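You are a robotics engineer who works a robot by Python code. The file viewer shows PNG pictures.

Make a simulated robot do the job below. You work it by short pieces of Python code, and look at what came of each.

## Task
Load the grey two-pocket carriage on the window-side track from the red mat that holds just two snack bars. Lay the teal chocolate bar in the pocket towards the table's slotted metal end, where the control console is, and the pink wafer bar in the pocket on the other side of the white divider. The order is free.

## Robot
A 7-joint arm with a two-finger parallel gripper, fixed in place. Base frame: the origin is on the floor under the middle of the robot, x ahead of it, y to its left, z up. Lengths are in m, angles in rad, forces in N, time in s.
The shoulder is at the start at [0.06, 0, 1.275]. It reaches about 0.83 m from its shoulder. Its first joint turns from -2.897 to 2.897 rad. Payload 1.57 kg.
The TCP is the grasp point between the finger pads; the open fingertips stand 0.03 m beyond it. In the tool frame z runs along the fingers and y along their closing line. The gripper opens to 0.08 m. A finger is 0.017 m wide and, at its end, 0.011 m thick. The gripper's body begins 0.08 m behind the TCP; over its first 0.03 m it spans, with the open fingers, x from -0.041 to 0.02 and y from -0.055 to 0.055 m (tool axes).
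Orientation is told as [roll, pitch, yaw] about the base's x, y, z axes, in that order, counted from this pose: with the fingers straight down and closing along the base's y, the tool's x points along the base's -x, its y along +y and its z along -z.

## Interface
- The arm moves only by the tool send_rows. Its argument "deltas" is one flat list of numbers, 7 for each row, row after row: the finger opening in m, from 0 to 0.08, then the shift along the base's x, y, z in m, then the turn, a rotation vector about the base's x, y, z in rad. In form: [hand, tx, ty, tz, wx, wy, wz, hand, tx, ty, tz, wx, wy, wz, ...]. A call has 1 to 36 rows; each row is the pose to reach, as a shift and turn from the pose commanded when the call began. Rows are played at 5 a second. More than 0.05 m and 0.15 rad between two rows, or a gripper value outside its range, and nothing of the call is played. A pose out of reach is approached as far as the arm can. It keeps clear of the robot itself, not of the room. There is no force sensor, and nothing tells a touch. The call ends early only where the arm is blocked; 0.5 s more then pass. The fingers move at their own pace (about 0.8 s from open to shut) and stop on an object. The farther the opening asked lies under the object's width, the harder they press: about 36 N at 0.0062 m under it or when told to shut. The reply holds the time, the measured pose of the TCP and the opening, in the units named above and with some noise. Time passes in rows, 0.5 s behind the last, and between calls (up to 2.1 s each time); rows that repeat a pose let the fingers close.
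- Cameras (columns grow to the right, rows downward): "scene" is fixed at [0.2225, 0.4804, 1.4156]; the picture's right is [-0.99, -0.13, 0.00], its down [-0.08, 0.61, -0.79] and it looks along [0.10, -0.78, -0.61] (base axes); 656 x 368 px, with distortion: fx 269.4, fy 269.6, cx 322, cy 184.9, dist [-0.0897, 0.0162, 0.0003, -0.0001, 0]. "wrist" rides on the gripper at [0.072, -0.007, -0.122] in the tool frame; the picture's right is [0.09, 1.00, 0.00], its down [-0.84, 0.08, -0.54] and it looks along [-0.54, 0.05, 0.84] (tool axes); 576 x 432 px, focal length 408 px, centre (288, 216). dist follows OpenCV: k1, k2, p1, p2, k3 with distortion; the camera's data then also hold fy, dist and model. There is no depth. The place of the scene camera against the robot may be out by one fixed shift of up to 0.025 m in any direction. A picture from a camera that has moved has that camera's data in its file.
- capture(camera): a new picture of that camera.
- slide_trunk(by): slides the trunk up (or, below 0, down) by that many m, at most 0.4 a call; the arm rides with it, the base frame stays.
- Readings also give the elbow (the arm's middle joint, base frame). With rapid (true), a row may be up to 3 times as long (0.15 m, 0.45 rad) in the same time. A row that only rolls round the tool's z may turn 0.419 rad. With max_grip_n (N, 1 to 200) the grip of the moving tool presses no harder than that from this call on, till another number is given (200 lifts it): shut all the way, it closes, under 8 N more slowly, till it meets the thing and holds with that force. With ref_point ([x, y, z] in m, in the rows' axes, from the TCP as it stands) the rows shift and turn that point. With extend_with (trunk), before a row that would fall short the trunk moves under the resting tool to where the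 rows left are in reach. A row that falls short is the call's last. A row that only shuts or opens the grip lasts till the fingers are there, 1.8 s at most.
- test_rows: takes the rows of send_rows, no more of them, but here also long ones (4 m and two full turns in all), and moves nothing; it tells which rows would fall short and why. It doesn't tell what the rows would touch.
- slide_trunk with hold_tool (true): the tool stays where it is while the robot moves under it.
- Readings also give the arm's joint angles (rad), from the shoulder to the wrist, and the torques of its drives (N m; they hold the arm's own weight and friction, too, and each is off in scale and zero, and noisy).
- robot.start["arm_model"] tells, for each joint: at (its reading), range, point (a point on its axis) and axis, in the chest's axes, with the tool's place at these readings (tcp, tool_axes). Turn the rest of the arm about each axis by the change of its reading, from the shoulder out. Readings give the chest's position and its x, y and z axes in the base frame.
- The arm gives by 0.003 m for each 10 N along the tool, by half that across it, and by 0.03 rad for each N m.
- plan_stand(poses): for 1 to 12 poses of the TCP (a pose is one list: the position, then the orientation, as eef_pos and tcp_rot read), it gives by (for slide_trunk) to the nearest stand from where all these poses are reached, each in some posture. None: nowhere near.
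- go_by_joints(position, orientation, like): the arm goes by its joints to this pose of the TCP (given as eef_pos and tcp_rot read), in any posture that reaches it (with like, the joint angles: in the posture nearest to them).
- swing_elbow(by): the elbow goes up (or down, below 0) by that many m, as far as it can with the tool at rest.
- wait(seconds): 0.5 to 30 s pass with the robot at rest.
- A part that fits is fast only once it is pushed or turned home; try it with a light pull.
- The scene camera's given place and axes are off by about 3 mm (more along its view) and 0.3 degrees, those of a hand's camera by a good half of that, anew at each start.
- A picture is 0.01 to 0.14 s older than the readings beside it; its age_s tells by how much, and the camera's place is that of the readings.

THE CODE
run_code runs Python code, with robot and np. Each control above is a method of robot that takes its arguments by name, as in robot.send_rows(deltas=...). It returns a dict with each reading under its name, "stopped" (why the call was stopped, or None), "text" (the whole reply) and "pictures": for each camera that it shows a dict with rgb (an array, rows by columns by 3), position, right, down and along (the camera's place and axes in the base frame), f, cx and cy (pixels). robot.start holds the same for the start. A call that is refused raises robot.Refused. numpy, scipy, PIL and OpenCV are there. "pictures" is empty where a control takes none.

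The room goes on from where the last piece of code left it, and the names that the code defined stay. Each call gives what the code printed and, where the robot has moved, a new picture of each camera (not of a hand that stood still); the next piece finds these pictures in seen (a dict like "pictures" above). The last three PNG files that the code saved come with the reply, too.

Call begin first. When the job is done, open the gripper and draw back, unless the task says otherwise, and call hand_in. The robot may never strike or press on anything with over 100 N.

Request:
begin()

```text
The code runs in /workdir/runs/start0.
time: 0.0
eef_pos: [0.3548, -0.3448, 1.1251]
tcp_rot: [0.001, 0.0, -0.001]
opening: 0.0799
joint angles: [0.141, 1.375, 1.129, 1.606, -1.37, -2.011, -1.656]
joint torques: [0.67, 10.99, -5.01, 0.78, -0.04, -0.18, -0.15]
elbow: [0.3501, -0.0694, 1.2294]
trunk travel left (down, up): [-0.65, 0.34]
chest position: [-0.0004, 0.0, 1.2745]
chest axes: [[1.0, -0.0002, 0.0], [0.0002, 1.0, 0.0], [0.0, 0.0, 1.0]]
at 0 s; pictures: scene, wrist
```

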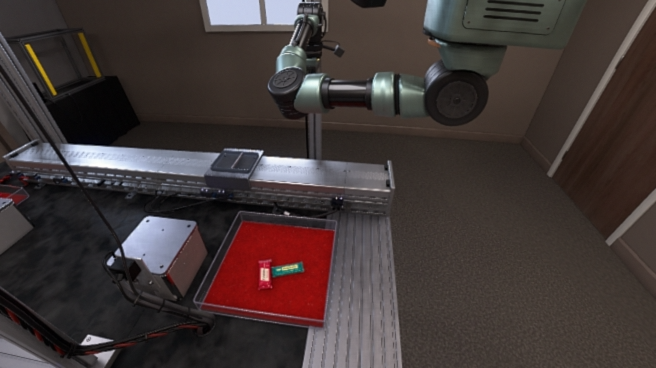

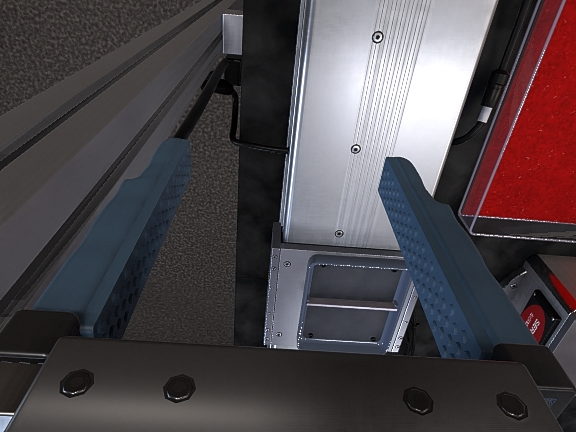

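```python
import numpy as np, cv2
from PIL import Image
s=robot.start
for k,v in s.items():
    if k not in('pictures',): print(k,v)
for c,p in s['pictures'].items():
    print(c,{k:v for k,v in p.items() if k!='rgb'})
im=s['pictures']['scene']['rgb']
Image.fromarray(im).resize((1968,1104),Image.LANCZOS).save('a.png')
Image.fromarray(im[130:340,170:410]).resize((1440,1260),Image.LANCZOS).save('b.png')
Image.fromarray(s['pictures']['wrist']['rgb']).resize((1152,864),Image.LANCZOS).save('c.png')
```

```text
stopped None
text time: 0.0
eef_pos: [0.3548, -0.3448, 1.1251]
tcp_rot: [0.001, 0.0, -0.001]
opening: 0.0799
joint angles: [0.141, 1.375, 1.129, 1.606, -1.37, -2.011, -1.656]
joint torques: [0.67, 10.99, -5.01, 0.78, -0.04, -0.18, -0.15]
elbow: [0.3501, -0.0694, 1.2294]
trunk travel left (down, up): [-0.65, 0.34]
chest position: [-0.0004, 0.0, 1.2745]
chest axes: [[1.0, -0.0002, 0.0], [0.0002, 1.0, 0.0], [0.0, 0.0, 1.0]]
time 0.0
eef_pos [0.3548, -0.3448, 1.1251]
tcp_rot [0.001, 0.0, -0.001]
opening 0.0799
joint angles [0.141, 1.375, 1.129, 1.606, -1.37, -2.011, -1.656]
joint torques [0.67, 10.99, -5.01, 0.78, -0.04, -0.18, -0.15]
elbow [0.3501, -0.0694, 1.2294]
trunk travel left (down, up) [-0.65, 0.34]
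chest position [-0.0004, 0.0, 1.2745]
chest axes [[1.0, -0.0002, 0.0], [0.0002, 1.0, 0.0], [0.0, 0.0, 1.0]]
arm_model {'at': [0.14067, 1.37532, 1.1301, 1.605, -1.37043, -2.0101, -1.65632], 'range': [[-2.86234, 2.86234], [-1.15192, 2.16421], [-2.56563, 2.56563], [0.03491, 2.56563], [-2.86234, 2.86234], [-2.00713, 2.00713], [-3.00197, 3.00197]], 'point': [[0.06, 0.0, 0.09], [0.06, 0.0, 0.0], [0.1474, -0.0124, -0.0175], [0.35, -0.0687, -0.0456], [0.3719, -0.1603, -0.0103], [0.356, -0.3443, 0.0764], [0.356, -0.3443, 0.0064]], 'axis': [[0.0, 0.0, -1.0], [-0.1401, -0.9901, 0.0], [0.9713, -0.1375, -0.1943], [-0.2337, -0.3978, -0.8872], [-0.0779, -0.9019, 0.4249], [-0.9963, 0.0859, -0.0003], [0.0004, 0.0004, -1.0]], 'slides': [False, False, False, False, False, False, False], 'tcp': [0.3561, -0.3442, -0.1486], 'tool_axes': [[-1.0, 0.0006, -0.0004], [0.0006, 1.0, 0.0004], [0.0004, 0.0004, -1.0]]}
scene {'position': array([0.2225, 0.4804, 1.4156]), 'right': array([-0.9918, -0.1279,  0.    ]), 'down': array([-0.0786,  0.6096, -0.7888]), 'along': array([ 0.1009, -0.7823, -0.6146]), 'f': 269.4, 'cx': 322.0, 'cy': 184.9, 'fy': 269.6, 'dist': array([-0.0897,  0.0162,  0.0003, -0.0001,  0.    ]), 'model': 'radial', 'age_s': 0.126}
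wrist {'position': array([ 0.285 , -0.3504,  1.2481]), 'right': array([-0.0906,  0.9959, -0.0013]), 'down': array([0.837 , 0.0769, 0.5418]), 'along': array([ 0.5396,  0.048 , -0.8405]), 'f': 407.5, 'cx': 288.0, 'cy': 216.0, 'age_s': 0.021}
at 0 s; pictures: a.png, b.png, c.png
```

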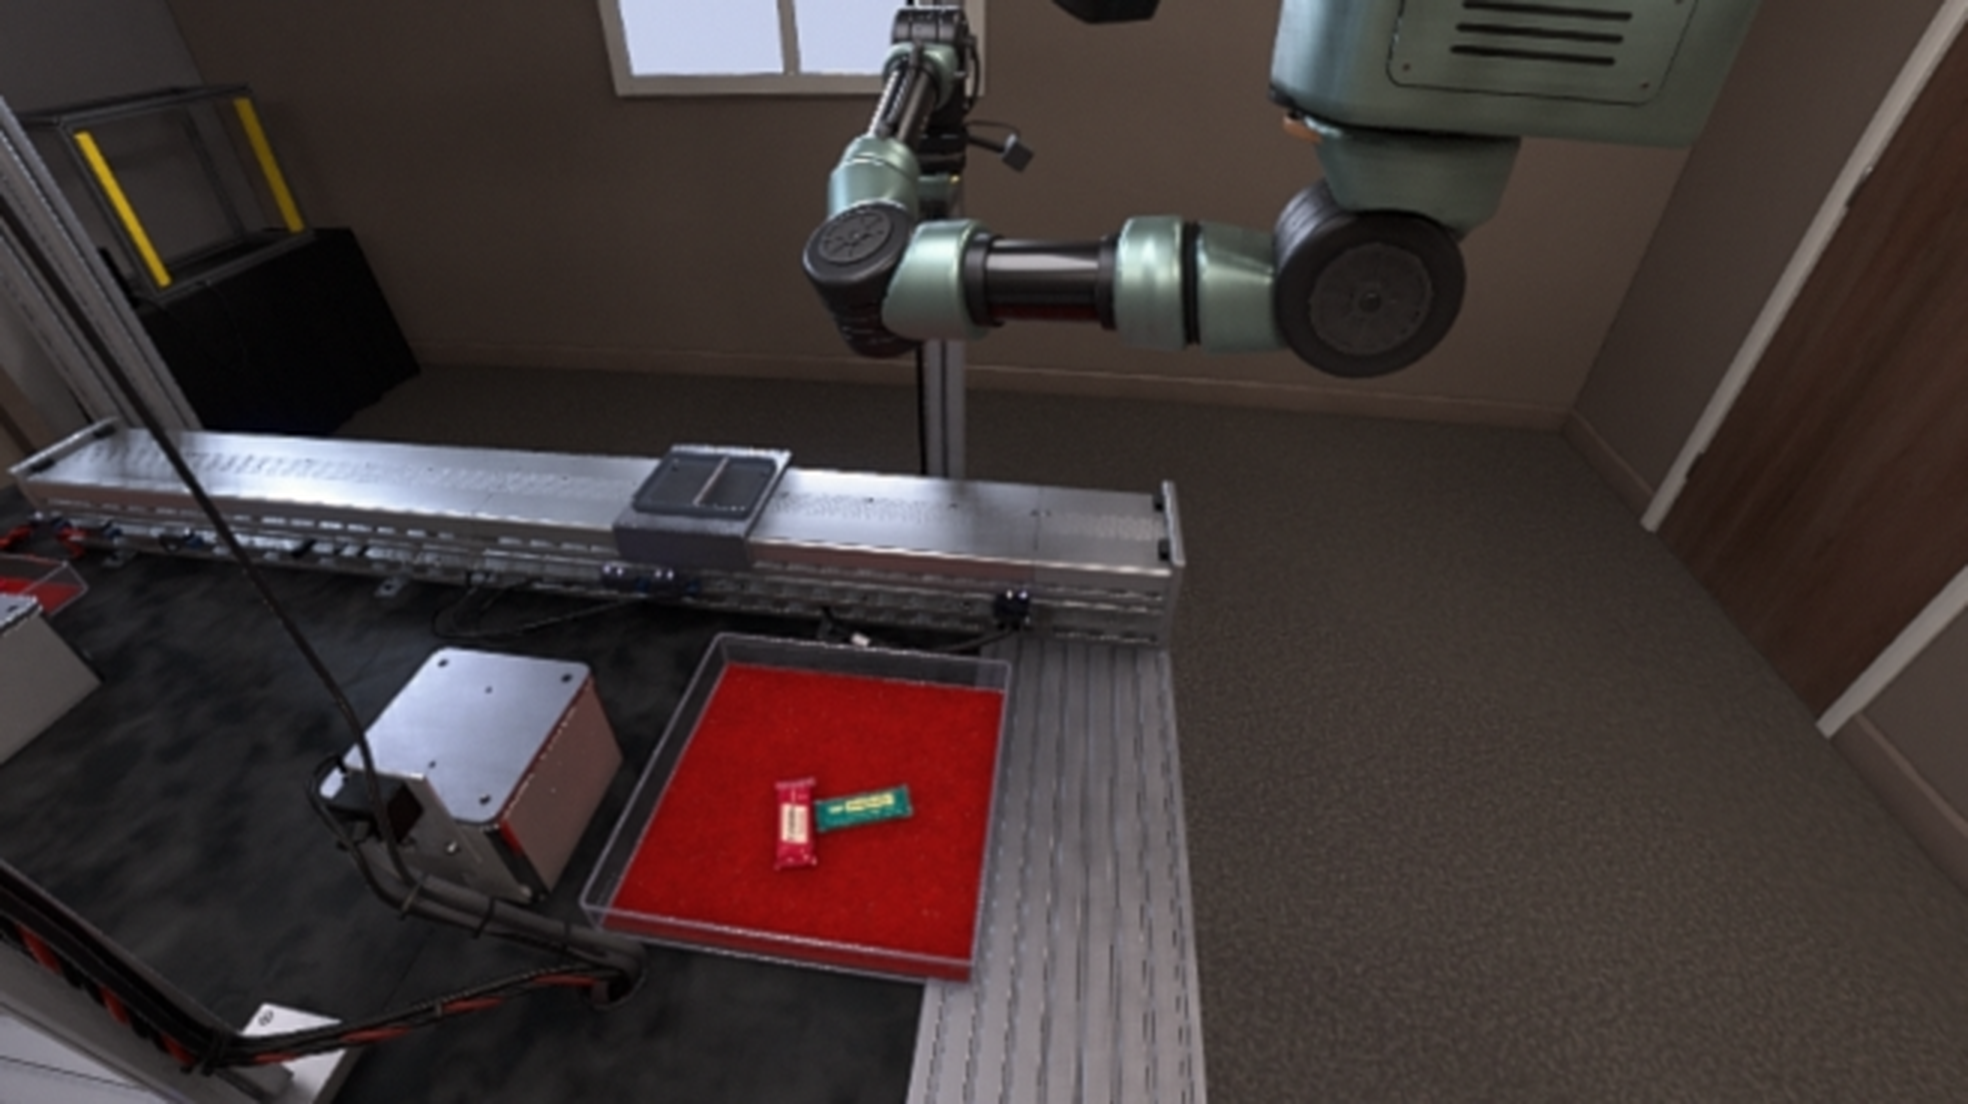

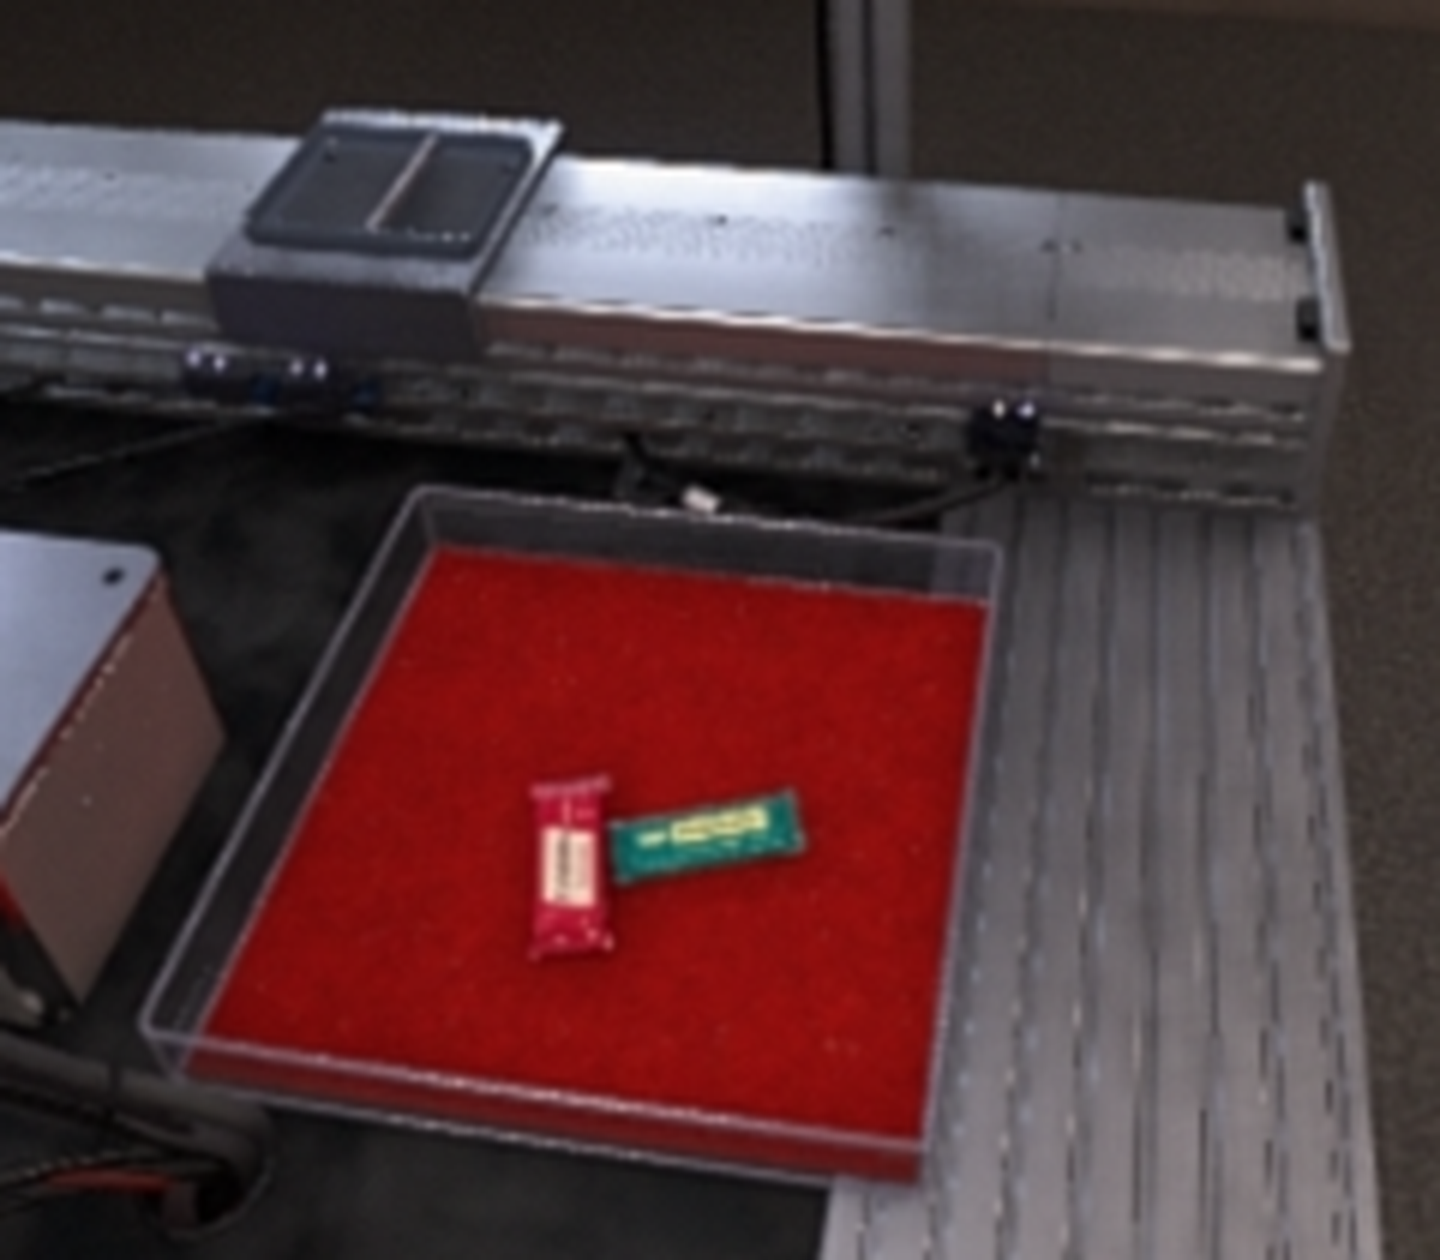

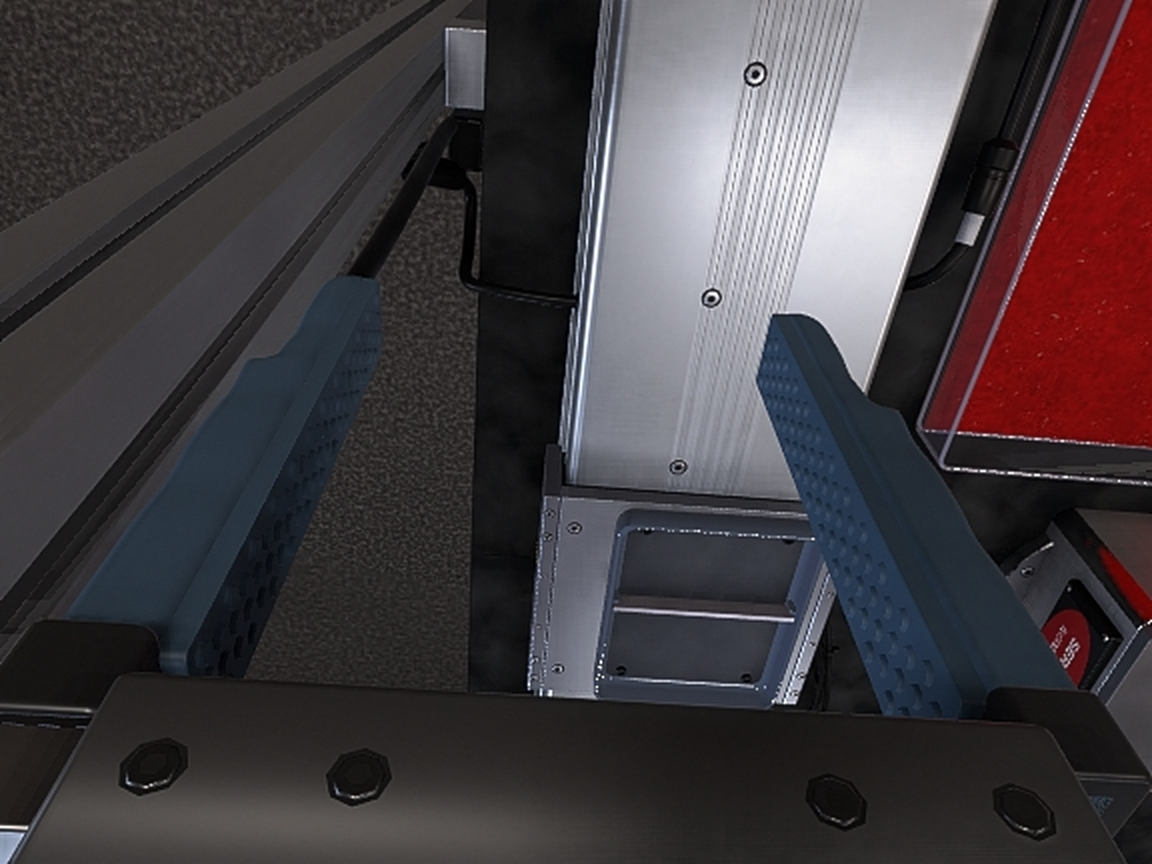

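```python
from scipy.spatial.transform import Rotation as Rot
def ray(p,u,v):
    if 'dist' in p and p.get('dist') is not None:
        K=np.array([[p['f'],0,p['cx']],[0,p.get('fy',p['f']),p['cy']],[0,0,1]])
        xy=cv2.undistortPointsIter(np.array([[[u,v]]],float),K,np.array(p['dist'],float),None,None,(cv2.TERM_CRITERIA_COUNT,50,0))[0,0]
    else: xy=np.array([(u-p['cx'])/p['f'],(v-p['cy'])/p['f']])
    d=np.array(p['along'])+xy[0]*np.array(p['right'])+xy[1]*np.array(p['down'])
    return np.array(p['position']),d/np.linalg.norm(d)
def onz(p,u,v,z):
    o,d=ray(p,u,v); return o+d*(z-o[2])/d[2]
def proj(p,X):
    r=np.array(X,float)-p['position']; x,y,z=r@p['right'],r@p['down'],r@p['along']
    x/=z;y/=z
    if 'dist' in p and p.get('dist') is not None:
        k1,k2,p1,p2,k3=p['dist']; r2=x*x+y*y; f=1+k1*r2+k2*r2*r2+k3*r2**3
        x,y=x*f+2*p1*x*y+p2*(r2+2*x*x),y*f+p1*(r2+2*y*y)+2*p2*x*y
    return np.array([p['cx']+p['f']*x,p['cy']+p.get('fy',p['f'])*y])
def tri(obs):
    A=np.zeros((3,3));b=np.zeros(3);R=[]
    for p,u,v in obs:
        o,d=ray(p,u,v);M=np.eye(3)-np.outer(d,d);A+=M;b+=M@o;R.append((o,M))
    X=np.linalg.solve(A,b)
    return X.round(4),[round(float(np.linalg.norm(M@(X-o))),4) for o,M in R]
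S0=s['pictures']['scene'];W0=s['pictures']['wrist']
print('div -y',tri([(S0,241.6,152.1),(W0,307.5,301.5)]))
print('div +y',tri([(S0,231.6,167.1),(W0,396.5,305.5)]))
print('tray corner top',tri([(S0,170+420/6-.4,130+488/6-.4),(W0,471,234)]))
print('tray corner mat',tri([(S0,170+435/6-.4,130+547/6-.4),(W0,476,216)]))
for z in (0.72,0.75,0.78,0.8):
    print(z,[onz(S0,170+a/6,130+b/6,z).round(3) for a,b in [(570,870),(708,838),(435,547),(990,605),(915,1180),(190,1075)]])
```

```text
div -y (array([ 0.6105, -0.2998,  0.9198]), [0.0032, 0.0032])
div +y (array([ 0.6062, -0.2004,  0.9221]), [0.0039, 0.0039])
tray corner top (array([ 0.5588, -0.0962,  0.8318]), [0.0007, 0.0007])
tray corner mat (array([ 0.55  , -0.0816,  0.8033]), [0.0015, 0.0015])
0.72 [array([0.449, 0.048, 0.72 ]), array([0.385, 0.02 , 0.72 ]), array([ 0.594, -0.157,  0.72 ]), array([ 0.259, -0.155,  0.72 ]), array([0.26 , 0.177, 0.72 ]), array([0.589, 0.178, 0.72 ])]
0.75 [array([0.439, 0.067, 0.75 ]), array([0.378, 0.04 , 0.75 ]), array([ 0.578, -0.13 ,  0.75 ]), array([ 0.258, -0.127,  0.75 ]), array([0.259, 0.19 , 0.75 ]), array([0.573, 0.191, 0.75 ])]
0.78 [array([0.429, 0.085, 0.78 ]), array([0.371, 0.06 , 0.78 ]), array([ 0.562, -0.102,  0.78 ]), array([ 0.256, -0.1  ,  0.78 ]), array([0.257, 0.203, 0.78 ]), array([0.558, 0.204, 0.78 ])]
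0.8 [array([0.423, 0.098, 0.8  ]), array([0.367, 0.073, 0.8  ]), array([ 0.551, -0.084,  0.8  ]), array([ 0.255, -0.082,  0.8  ]), array([0.256, 0.212, 0.8  ]), array([0.547, 0.213, 0.8  ])]
at 0 s; pictures: none, as the robot has not moved
```

```python
R0=np.diag([-1.,1,-1])
def RofE(e): return Rot.from_euler('xyz',e).as_matrix()@R0
def EofR(R): return Rot.from_matrix(R@R0.T).as_euler('xyz')
st={'p':np.array(s['eef_pos']),'R':RofE([0,0,0]),'g':0.08,'last':s}
def mkrows(way,step=0.03,astep=0.1,p0=None,Rs=None):
    p0=st['p'] if p0 is None else p0; Rs=st['R'] if Rs is None else Rs
    rows=[];p=p0.copy();R=Rs.copy()
    for (q,Q,g) in way:
        q=np.array(q,float)
        rv=Rot.from_matrix(Q@R.T).as_rotvec()
        n=max(1,int(np.ceil(max(np.linalg.norm(q-p)/step,np.linalg.norm(rv)/astep)-1e-9)))
        for i in range(1,n+1):
            pi=p+(q-p)*i/n; Ri=Rot.from_rotvec(rv*i/n).as_matrix()@R
            rows.append([g,*(pi-p0),*Rot.from_matrix(Ri@Rs.T).as_rotvec()])
        p,R=q,Q
    return rows
def show(r):
    print('t',r['time'],'pos',r['eef_pos'],'rot',r['tcp_rot'],'open',r['opening'],'stop',r['stopped'])
    print('  q',r['joint angles'],'elbow',r['elbow'],'chest z',r['chest position'][2],'tau',r['joint torques'])
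def test(way,**k):
    rows=mkrows(way,**k); 
    if len(rows)>36: rows=mkrows(way,step=10,astep=1.0)
    r=robot.test_rows(deltas=[float(x) for row in rows for x in row]); print(r['text']); return r
def go(way,step=0.03,astep=0.1,hold=0,**kw):
    rows=mkrows(way,step,astep); rows+= [rows[-1]]*hold
    assert len(rows)<=36,len(rows)
    r=robot.send_rows(deltas=[float(x) for row in rows for x in row],**kw)
    st['last']=r; st['g']=way[-1][2]
    err=np.linalg.norm(np.array(r['eef_pos'])-way[-1][0])
    if r['stopped'] or err>0.006:
        print('!!! short',err,r['text']); st['p']=np.array(r['eef_pos']); st['R']=RofE(r['tcp_rot'])
    else:
        st['p']=np.array(way[-1][0],float); st['R']=way[-1][1]
    show(r); return r
def sync(r):
    st['last']=r; st['p']=np.array(r['eef_pos']); st['R']=RofE(r['tcp_rot']); show(r)
def cap(name=None,sc=2,cam='wrist'):
    p=robot.capture(camera=cam)['pictures'][cam]
    if name: 
        h,w=p['rgb'].shape[:2]; Image.fromarray(p['rgb']).resize((w*sc,h*sc),Image.LANCZOS).save(name)
    return p
def crop(p,u0,v0,u1,v1,sc,name,gain=1):
    im=np.clip(p['rgb'][v0:v1,u0:u1].astype(float)*gain,0,255).astype(np.uint8)
    Image.fromarray(im).resize(((u1-u0)*sc,(v1-v0)*sc),Image.BICUBIC).save(name)
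test([((0.50,-0.25,1.10),RofE([0,0,0]),0.08)])
test([((0.50,-0.25,1.10),RofE([0,0,0]),0.08),((0.40,0.08,1.05),RofE([0,0,0]),0.08)])
for P in ([0.58,-0.25,0.95],[0.635,-0.25,0.95]):
  for e in ([0,0,1.57],[0,0,-1.57],[0,0,0]):
    print(P,e,robot.plan_stand(poses=[P+e])['text'])
```

```text
every row is in reach
every row is in reach
[0.58, -0.25, 0.95] [0, 0, 1.57] by: None
[0.58, -0.25, 0.95] [0, 0, -1.57] by: None
[0.58, -0.25, 0.95] [0, 0, 0] by: None
[0.635, -0.25, 0.95] [0, 0, 1.57] by: None
[0.635, -0.25, 0.95] [0, 0, -1.57] by: None
[0.635, -0.25, 0.95] [0, 0, 0] by: None
at 0 s; pictures: scene, wrist
```

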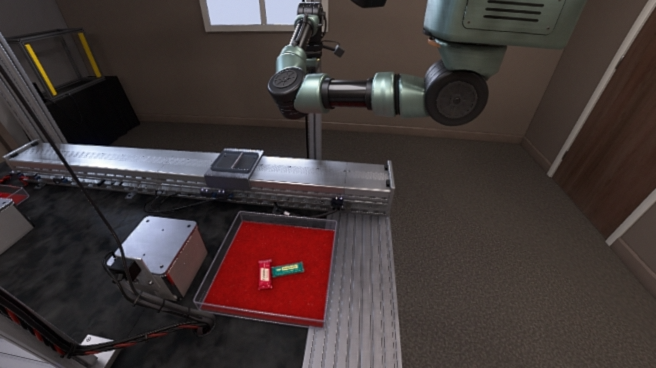

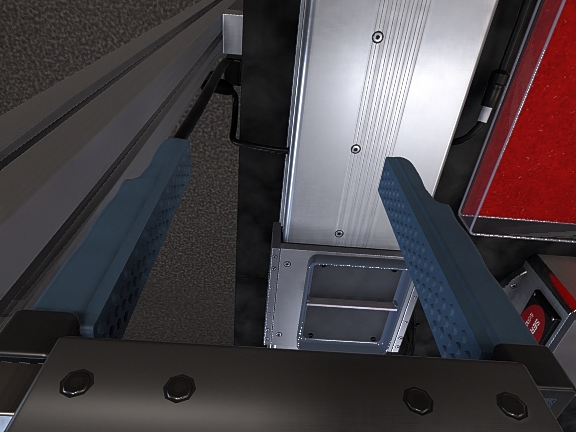

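```python
r=go([((0.47,-0.25,1.11),RofE([0,0,0]),0.08)],hold=2)
W1=cap('a.png')
r=go([((0.53,-0.25,1.04),RofE([0,-0.15,0]),0.08)],hold=2)
W2=cap('b.png')
```

```text
t 1.6 pos [0.4711, -0.2493, 1.1124] rot [0.001, 0.0, -0.002] open 0.0799 stop None
  q [-0.185, 1.494, 1.365, 1.489, -1.477, -1.768, -1.285] elbow [0.3602, 0.0278, 1.2786] chest z 1.2982 tau [0.51, 10.99, -4.9, 0.5, 0.02, -0.17, -0.19]
t 2.9 pos [0.531, -0.2502, 1.0406] rot [0.0, -0.15, 0.0] open 0.0799 stop None
  q [-0.154, 1.401, 1.471, 1.353, -1.244, -1.574, -1.182] elbow [0.3545, 0.0152, 1.2507] chest z 1.2982 tau [1.02, 12.41, -5.4, 0.37, 0.03, -0.17, -0.12]
at 3 s; pictures: scene, wrist, a.png, b.png
```

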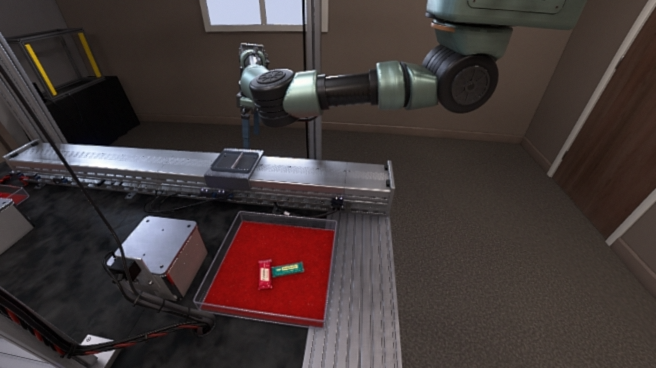

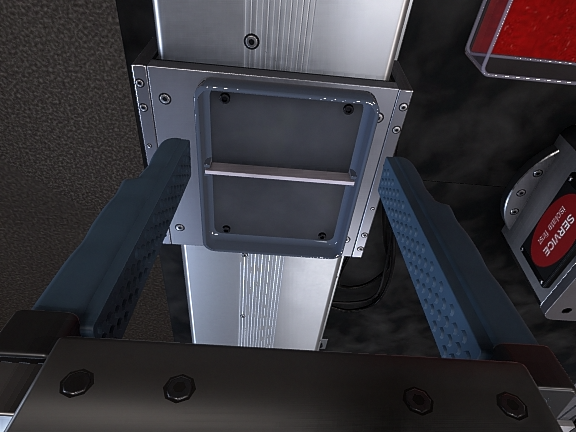

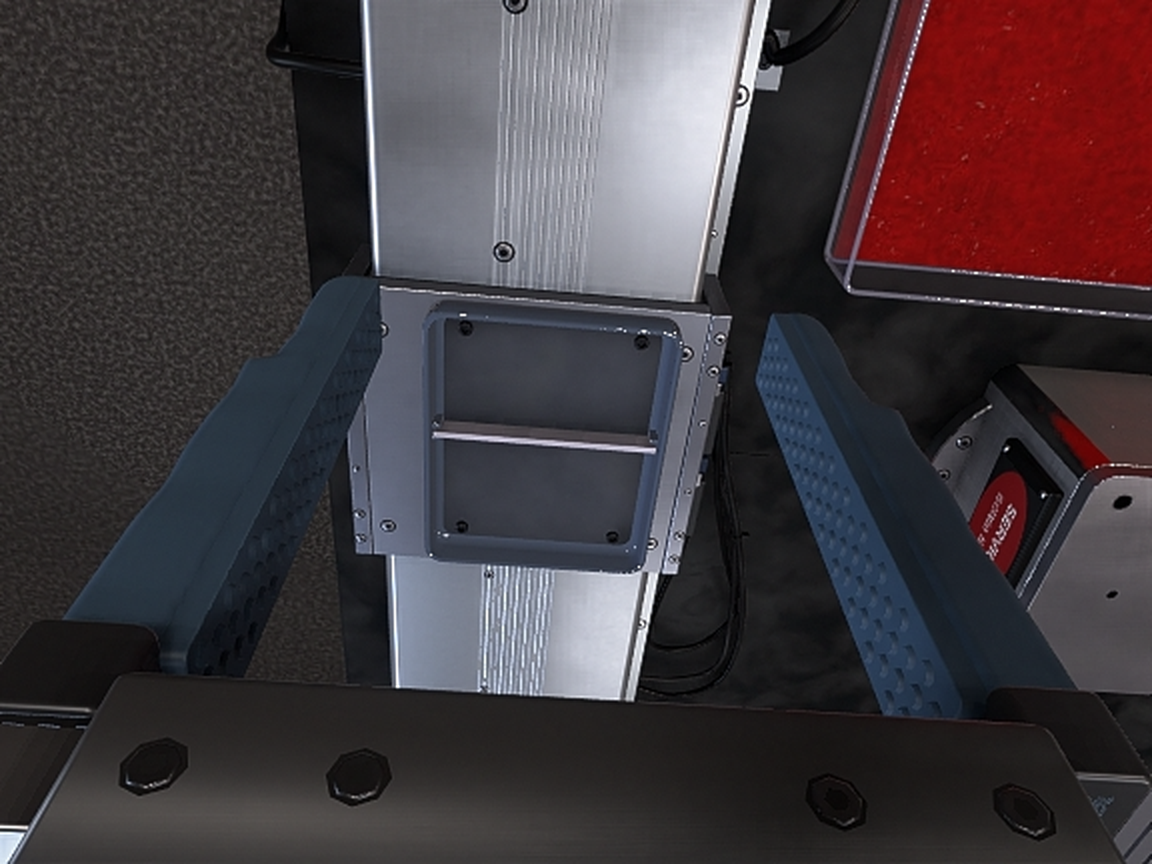

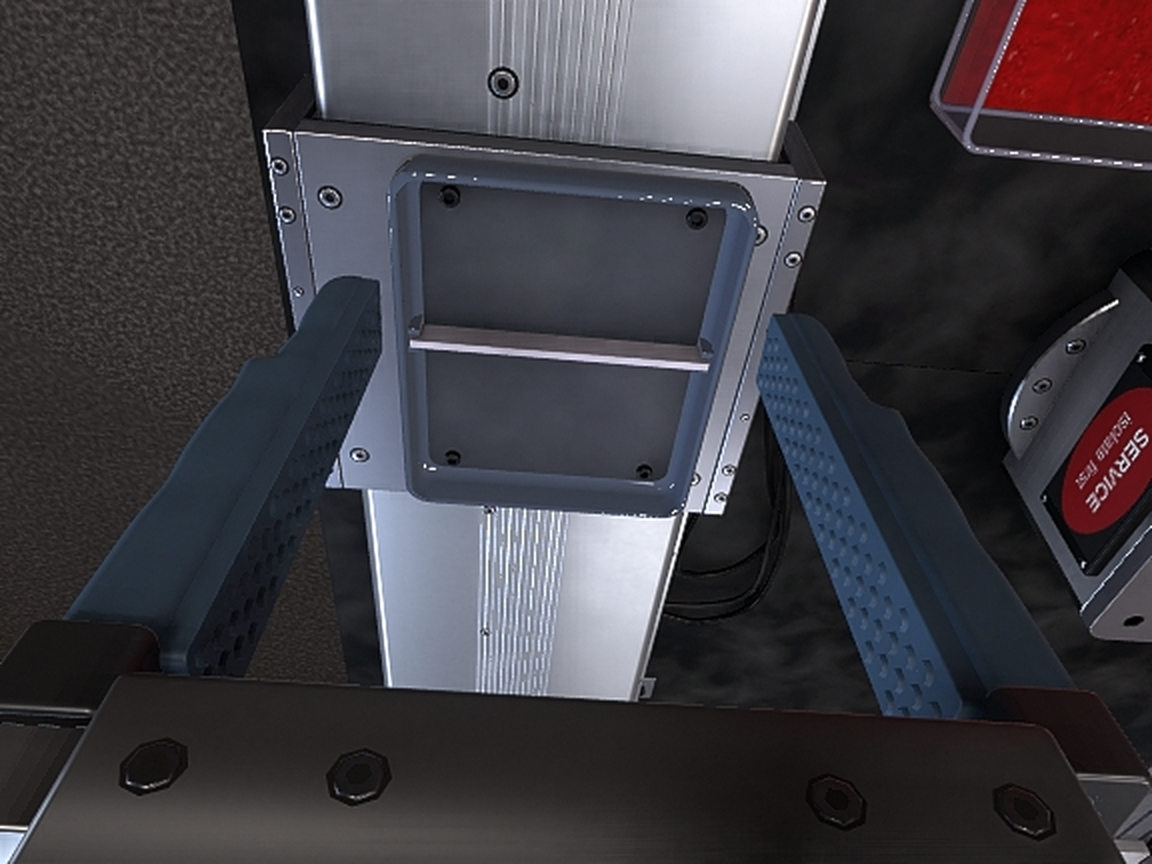

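```python
def h(a,b): return (a/2-.25,b/2-.25)
F={'s--':[(648,540),(466,328),(450,197)],'s-+':[(789,541),(642,342),(697,218)],'s+-':[(621,671),(462,526),(452,458)],'s++':[(746,678),(612,537),(644,471)],
'div-':[(615,608),(434,434),(411,343)],'div+':[(793,618),(656,450),(708,367)],'plate screw':[(574,528),(383,330),(329,197)],'plate2':[(558,668),(388,526),(359,455)],'track':[(678,467),(504,252),(503,82)]}
for k,v in F.items():
    print(k,tri([(W1,*h(*v[1])),(W2,*h(*v[2]))]),tri([(W0,*h(*v[0])),(W1,*h(*v[1])),(W2,*h(*v[2]))]))
def Rl(yaw,lx,ly=0): return Rot.from_euler('y',ly).as_matrix()@Rot.from_euler('x',lx).as_matrix()@RofE([0,0,yaw])
print(Rl(np.pi/2,-0.5))
for yaw in (np.pi/2,-np.pi/2):
  for lx,ly in ((-0.5,0),(-0.3,-0.1),(0,-0.2),(0,-0.3),(-0.6,0)):
    for P in ([0.58,-0.25,0.94],[0.635,-0.25,0.94]):
      print(round(yaw,2),lx,ly,P,robot.plan_stand(poses=[P+list(EofR(Rl(yaw,lx,ly)))])['text'])
```

```text
s-- (array([ 0.5685, -0.2914,  0.8904]), [0.0002, 0.0002]) (array([ 0.5524, -0.288 ,  0.9253]), [0.0022, 0.0007, 0.0016])
s-+ (array([ 0.5516, -0.2134,  0.9244]), [0.0003, 0.0003]) (array([ 0.5561, -0.2123,  0.9154]), [0.0007, 0.0002, 0.0007])
s+- (array([ 0.6737, -0.2896,  0.9072]), [0.0002, 0.0002]) (array([ 0.6694, -0.289 ,  0.912 ]), [0.0002, 0.0004, 0.0002])
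s++ (array([ 0.6746, -0.2109,  0.9059]), [0.0007, 0.0007]) (array([ 0.6714, -0.2114,  0.9094]), [0.0001, 0.0008, 0.0006])
div- (array([ 0.6196, -0.3043,  0.9049]), [0.0001, 0.0001]) (array([ 0.6062, -0.3008,  0.9238]), [0.0006, 0.0009, 0.0003])
div+ (array([ 0.6066, -0.1992,  0.923 ]), [0.0004, 0.0004]) (array([ 0.6108, -0.1979,  0.917 ]), [0.0001, 0.0004, 0.0005])
plate screw (array([ 0.5564, -0.3228,  0.9231]), [0.0004, 0.0004]) (array([ 0.5638, -0.3266,  0.9084]), [0.0002, 0.0007, 0.0006])
plate2 (array([ 0.6852, -0.3301,  0.8977]), [0.0, 0.0]) (array([ 0.6756, -0.3272,  0.9079]), [0.0007, 0.0009, 0.0002])
track (array([ 0.5202, -0.2734,  0.9167]), [0.0005, 0.0005]) (array([ 0.5276, -0.2748,  0.896 ]), [0.0002, 0.0006, 0.0007])
[[-2.22044605e-16 -1.00000000e+00  0.00000000e+00]
 [-8.77582562e-01  1.94862473e-16 -4.79425539e-01]
 [ 4.79425539e-01 -1.06453854e-16 -8.77582562e-01]]
1.57 -0.5 0 [0.58, -0.25, 0.94] by: -0.1
1.57 -0.5 0 [0.635, -0.25, 0.94] by: None
1.57 -0.3 -0.1 [0.58, -0.25, 0.94] by: -0.1
1.57 -0.3 -0.1 [0.635, -0.25, 0.94] by: None
1.57 0 -0.2 [0.58, -0.25, 0.94] by: -0.1
1.57 0 -0.2 [0.635, -0.25, 0.94] by: None
1.57 0 -0.3 [0.58, -0.25, 0.94] by: -0.1
1.57 0 -0.3 [0.635, -0.25, 0.94] by: -0.1
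1.57 -0.6 0 [0.58, -0.25, 0.94] by: -0.1
1.57 -0.6 0 [0.635, -0.25, 0.94] by: None
-1.57 -0.5 0 [0.58, -0.25, 0.94] by: -0.1
-1.57 -0.5 0 [0.635, -0.25, 0.94] by: None
-1.57 -0.3 -0.1 [0.58, -0.25, 0.94] by: -0.1
-1.57 -0.3 -0.1 [0.635, -0.25, 0.94] by: None
-1.57 0 -0.2 [0.58, -0.25, 0.94] by: -0.1
-1.57 0 -0.2 [0.635, -0.25, 0.94] by: None
-1.57 0 -0.3 [0.58, -0.25, 0.94] by: -0.1
-1.57 0 -0.3 [0.635, -0.25, 0.94] by: -0.1
-1.57 -0.6 0 [0.58, -0.25, 0.94] by: -0.1
-1.57 -0.6 0 [0.635, -0.25, 0.94] by: None
at 3 s; pictures: scene, wrist
```

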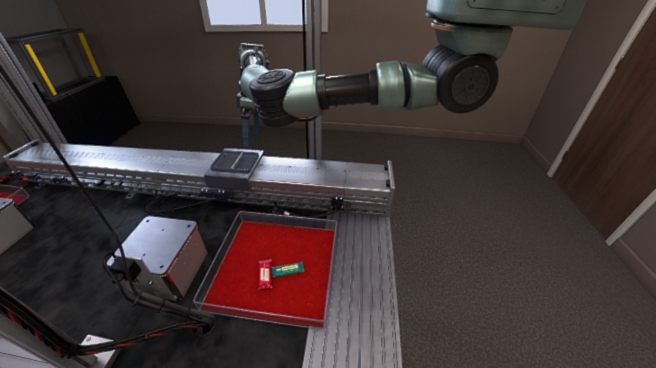

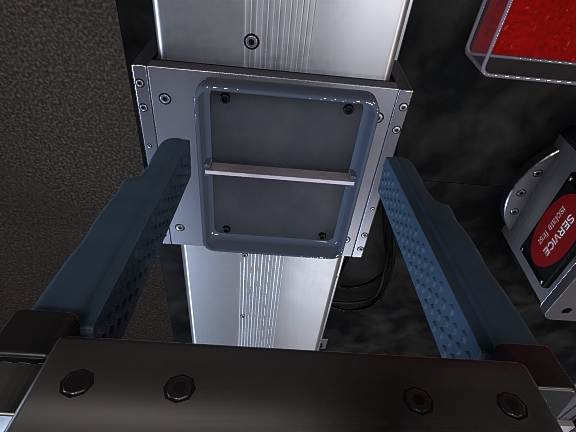

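```python
w=[((0.55,-0.19,1.04),RofE([0,-0.15,-0.7]),0.08)]
test(w); r=go(w,hold=2)
W3=cap('a.png')
w=[((0.55,-0.25,1.04),RofE([0,-0.15,0]),0.08),((0.575,-0.26,1.03),Rl(np.pi/2,-0.3,-0.2),0.08)]
test(w)
```

```text
every row is in reach
t 4.7 pos [0.5526, -0.1892, 1.0424] rot [0.001, -0.157, -0.698] open 0.0799 stop None
  q [-0.358, 1.412, 1.492, 1.41, -1.349, -1.475, -0.346] elbow [0.3464, 0.0753, 1.2541] chest z 1.299 tau [1.02, 12.24, -5.31, 0.22, 0.12, -0.11, -0.17]
every row is in reach
at 5 s; pictures: scene, wrist, a.png
```

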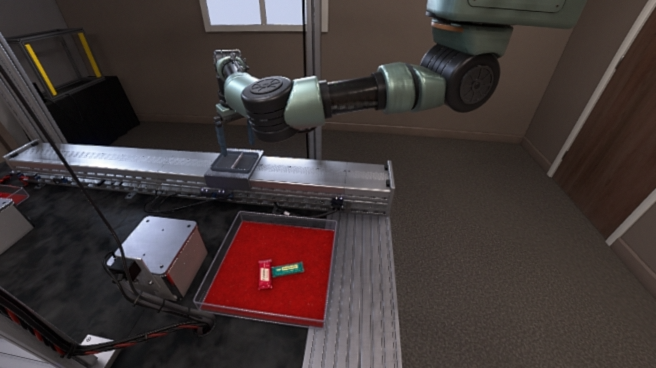

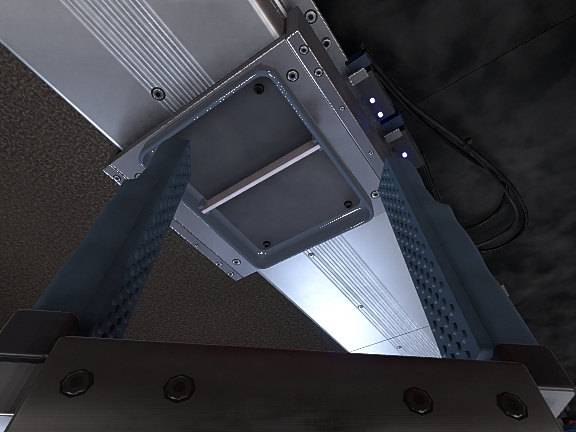

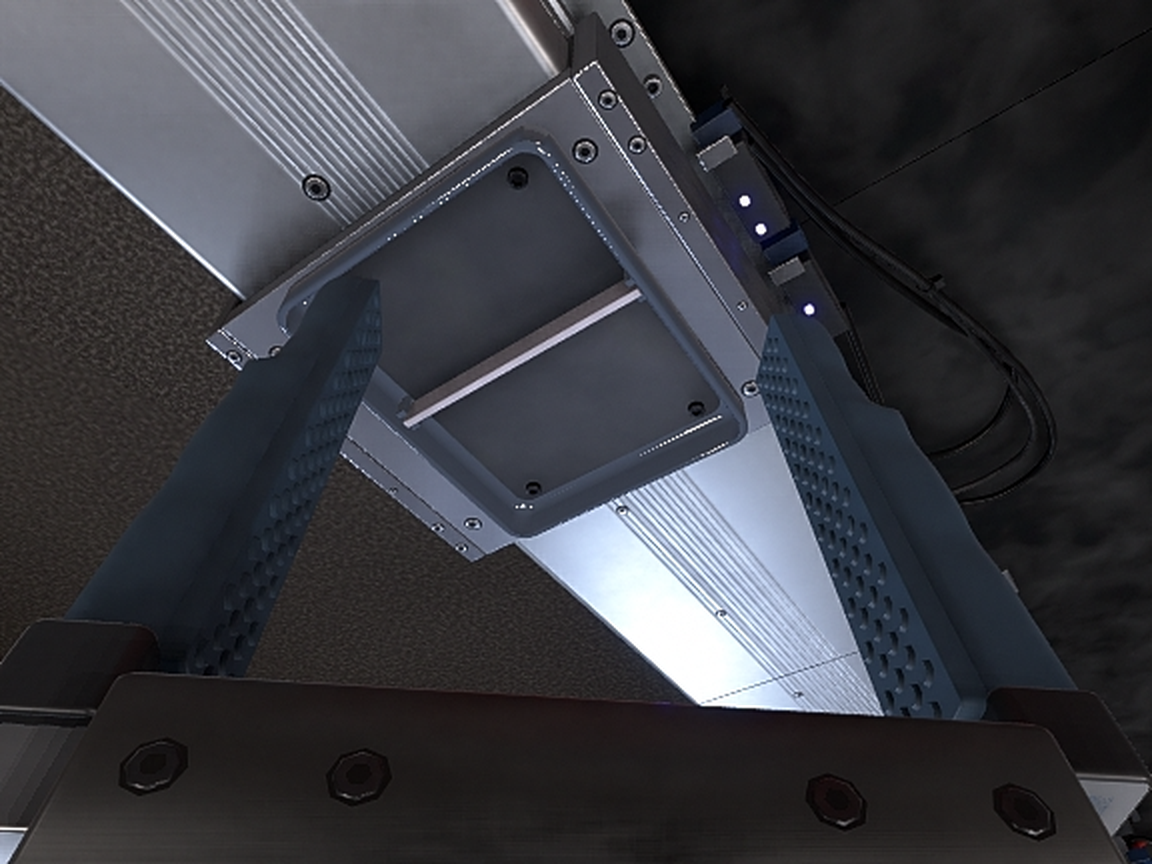

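```python
r=go(w,hold=2)
W4=cap('a.png')
print({k:v for k,v in W4.items() if k!='rgb'})
```

```text
t 9.8 pos [0.5758, -0.2591, 1.0319] rot [-0.212, 0.294, 1.511] open 0.0799 stop None
  q [-0.237, 1.215, 1.278, 1.307, -1.15, -1.382, -2.52] elbow [0.3455, 0.037, 1.2024] chest z 1.2988 tau [0.57, 12.21, -4.85, 1.95, -0.08, 0.25, -0.11]
{'position': array([ 0.5548, -0.2925,  1.1682]), 'right': array([-0.9808, -0.0886, -0.1735]), 'down': array([-0.1309,  0.9593,  0.2504]), 'along': array([ 0.1442,  0.2682, -0.9525]), 'f': 407.5, 'cx': 288.0, 'cy': 216.0, 'age_s': 0.026}
at 10 s; pictures: scene, wrist, a.png
```

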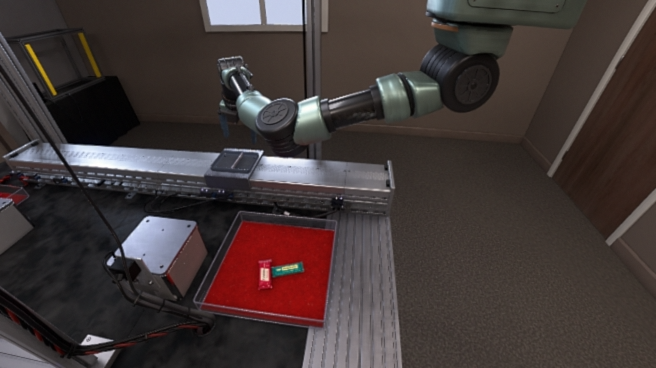

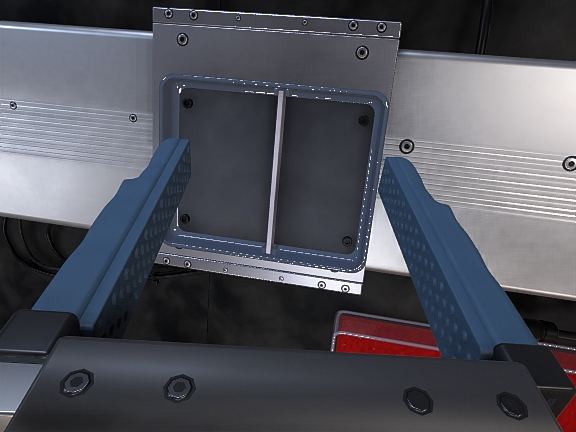

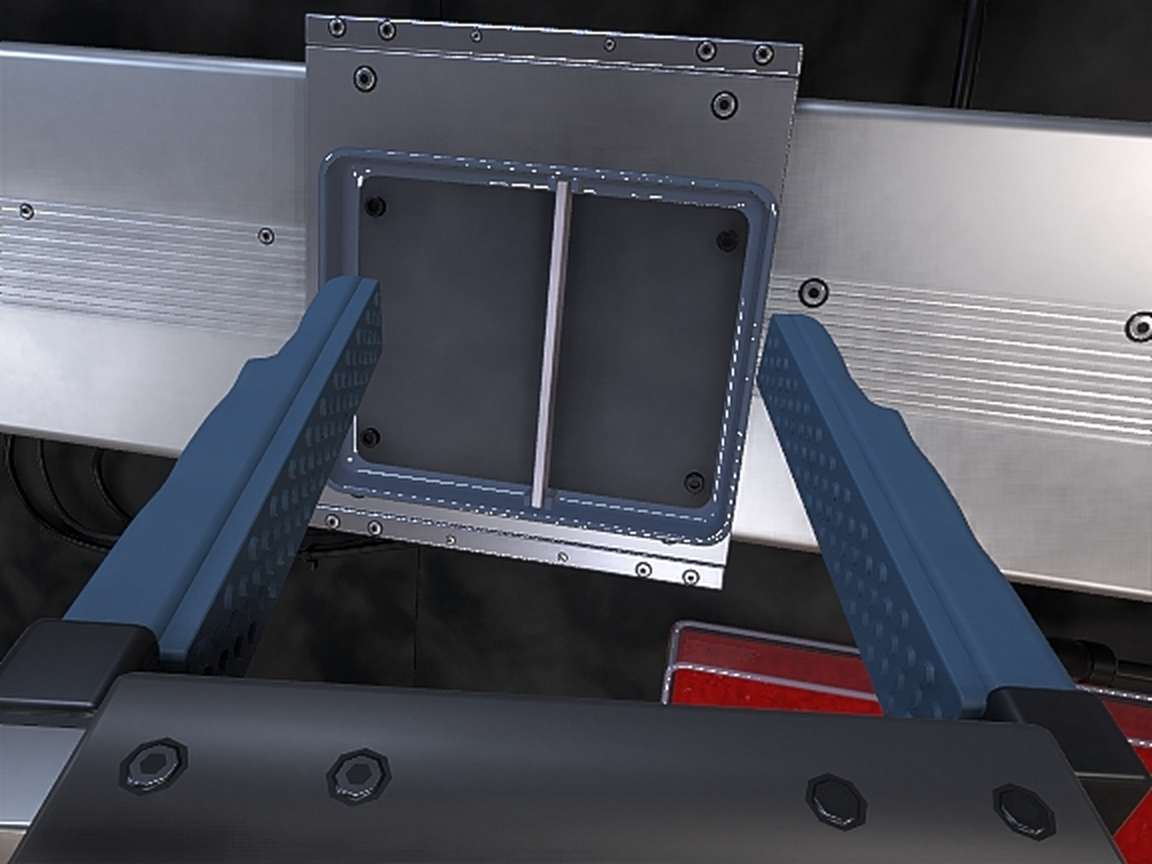

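```python
from scipy.optimize import least_squares
F={'s--':{1:(466,328),2:(450,197),4:(728,240)},
's-+':{1:(642,342),2:(697,218),3:(517,177),4:(694,482)},
's+-':{0:(621,671),1:(462,526),2:(452,458),3:(533,488),4:(375,206)},
's++':{0:(746,678),1:(612,537),2:(644,471),3:(697,408),4:(370,437)},
'div-':{0:(615,608),1:(434,434),2:(411,343),3:(407,423),4:(563,181)},
'div+':{0:(793,618),1:(656,450),2:(708,367),3:(641,293),4:(537,506)},
'pl1':{0:(574,528),2:(329,197),4:(724,105)},
'pl2':{0:(558,668),1:(388,526),2:(359,455),3:(473,523),4:(365,78)},
'pl3':{1:(720,339),2:(806,214),3:(607,99),4:(690,577)},
'pl4':{1:(713,372),2:(792,259),3:(637,144),4:(643,570)},
'track':{0:(678,467),1:(504,252),2:(503,82),3:(316,187),4:(814,292)},
'track2':{1:(489,574),2:(489,510),3:(623,510),4:(266,236)}}
Ws=[W0,W1,W2,W3,W4]
def corr(p,c):
    A=np.array([p['right'],p['down'],p['along']]).T
    B=A@Rot.from_rotvec(c[:3]).as_matrix()
    q=dict(p); q['right'],q['down'],q['along']=B.T; q['position']=p['position']+A@c[3:6]; return q
keys=list(F)
X0=np.array([tri([(Ws[i],*h(*uv)) for i,uv in F[k].items()])[0] for k in keys])
for k in keys: print(k,tri([(Ws[i],*h(*uv)) for i,uv in F[k].items()]))
def res(x):
    c=x[:6];X=x[6:].reshape(-1,3);o=[]
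    Wc=[corr(p,c) for p in Ws]
    for k,Xi in zip(keys,X):
        for i,uv in F[k].items(): o+=list((proj(Wc[i],Xi)-h(*uv))/0.7)
    return np.array(o+list(c[:3]/0.003)+list(c[3:]/0.002))
f=least_squares(res,np.r_[np.zeros(6),X0.ravel()])
print(f.x[:6],np.std(f.fun)); CC=f.x[:6]
for k,X in zip(keys,f.x[6:].reshape(-1,3)): print(k,X.round(4))
crop(W4,140,60,410,290,5,'a.png',1.5)
crop(W2,180,60,400,270,6,'b.png',1.5)
```

```text
s-- (array([ 0.5529, -0.2872,  0.9225]), [0.0008, 0.0003, 0.0007])
s-+ (array([ 0.5528, -0.2132,  0.9229]), [0.0001, 0.0008, 0.0006, 0.0009])
s+- (array([ 0.6618, -0.2885,  0.9201]), [0.0021, 0.0009, 0.0008, 0.0012, 0.0019])
s++ (array([ 0.6619, -0.2134,  0.9198]), [0.0022, 0.0012, 0.0009, 0.001, 0.0019])
div- (array([ 0.6016, -0.3001,  0.9299]), [0.0018, 0.0012, 0.0007, 0.001, 0.0015])
div+ (array([ 0.6017, -0.2013,  0.9296]), [0.0029, 0.001, 0.0006, 0.0019, 0.0016])
pl1 (array([ 0.56  , -0.3255,  0.9133]), [0.0016, 0.0007, 0.0018])
pl2 (array([ 0.6681, -0.3257,  0.9156]), [0.0021, 0.0015, 0.0009, 0.0012, 0.0019])
pl3 (array([ 0.55  , -0.1796,  0.9194]), [0.0001, 0.0009, 0.0006, 0.001])
pl4 (array([ 0.5656, -0.1797,  0.9196]), [0.0003, 0.0011, 0.0004, 0.001])
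track (array([ 0.5247, -0.2747,  0.903 ]), [0.0021, 0.0008, 0.0008, 0.0013, 0.0017])
track2 (array([ 0.7062, -0.274 ,  0.906 ]), [0.0009, 0.0013, 0.0004, 0.0012])
[-0.0001809   0.00437279  0.00337535 -0.00068194 -0.00054957 -0.00392107] 1.0579090759230163
s-- [ 0.5521 -0.2876  0.9205]
s-+ [ 0.552  -0.2123  0.9213]
s+- [ 0.662  -0.2883  0.9199]
s++ [ 0.6624 -0.2124  0.9196]
div- [ 0.601  -0.3001  0.9298]
div+ [ 0.6011 -0.2002  0.9303]
pl1 [ 0.5583 -0.3256  0.9147]
pl2 [ 0.6682 -0.3259  0.9155]
pl3 [ 0.5491 -0.1782  0.918 ]
pl4 [ 0.565  -0.1782  0.918 ]
track [ 0.523  -0.2741  0.9035]
track2 [ 0.7089 -0.2743  0.9032]
at 10 s; pictures: a.png, b.png
```

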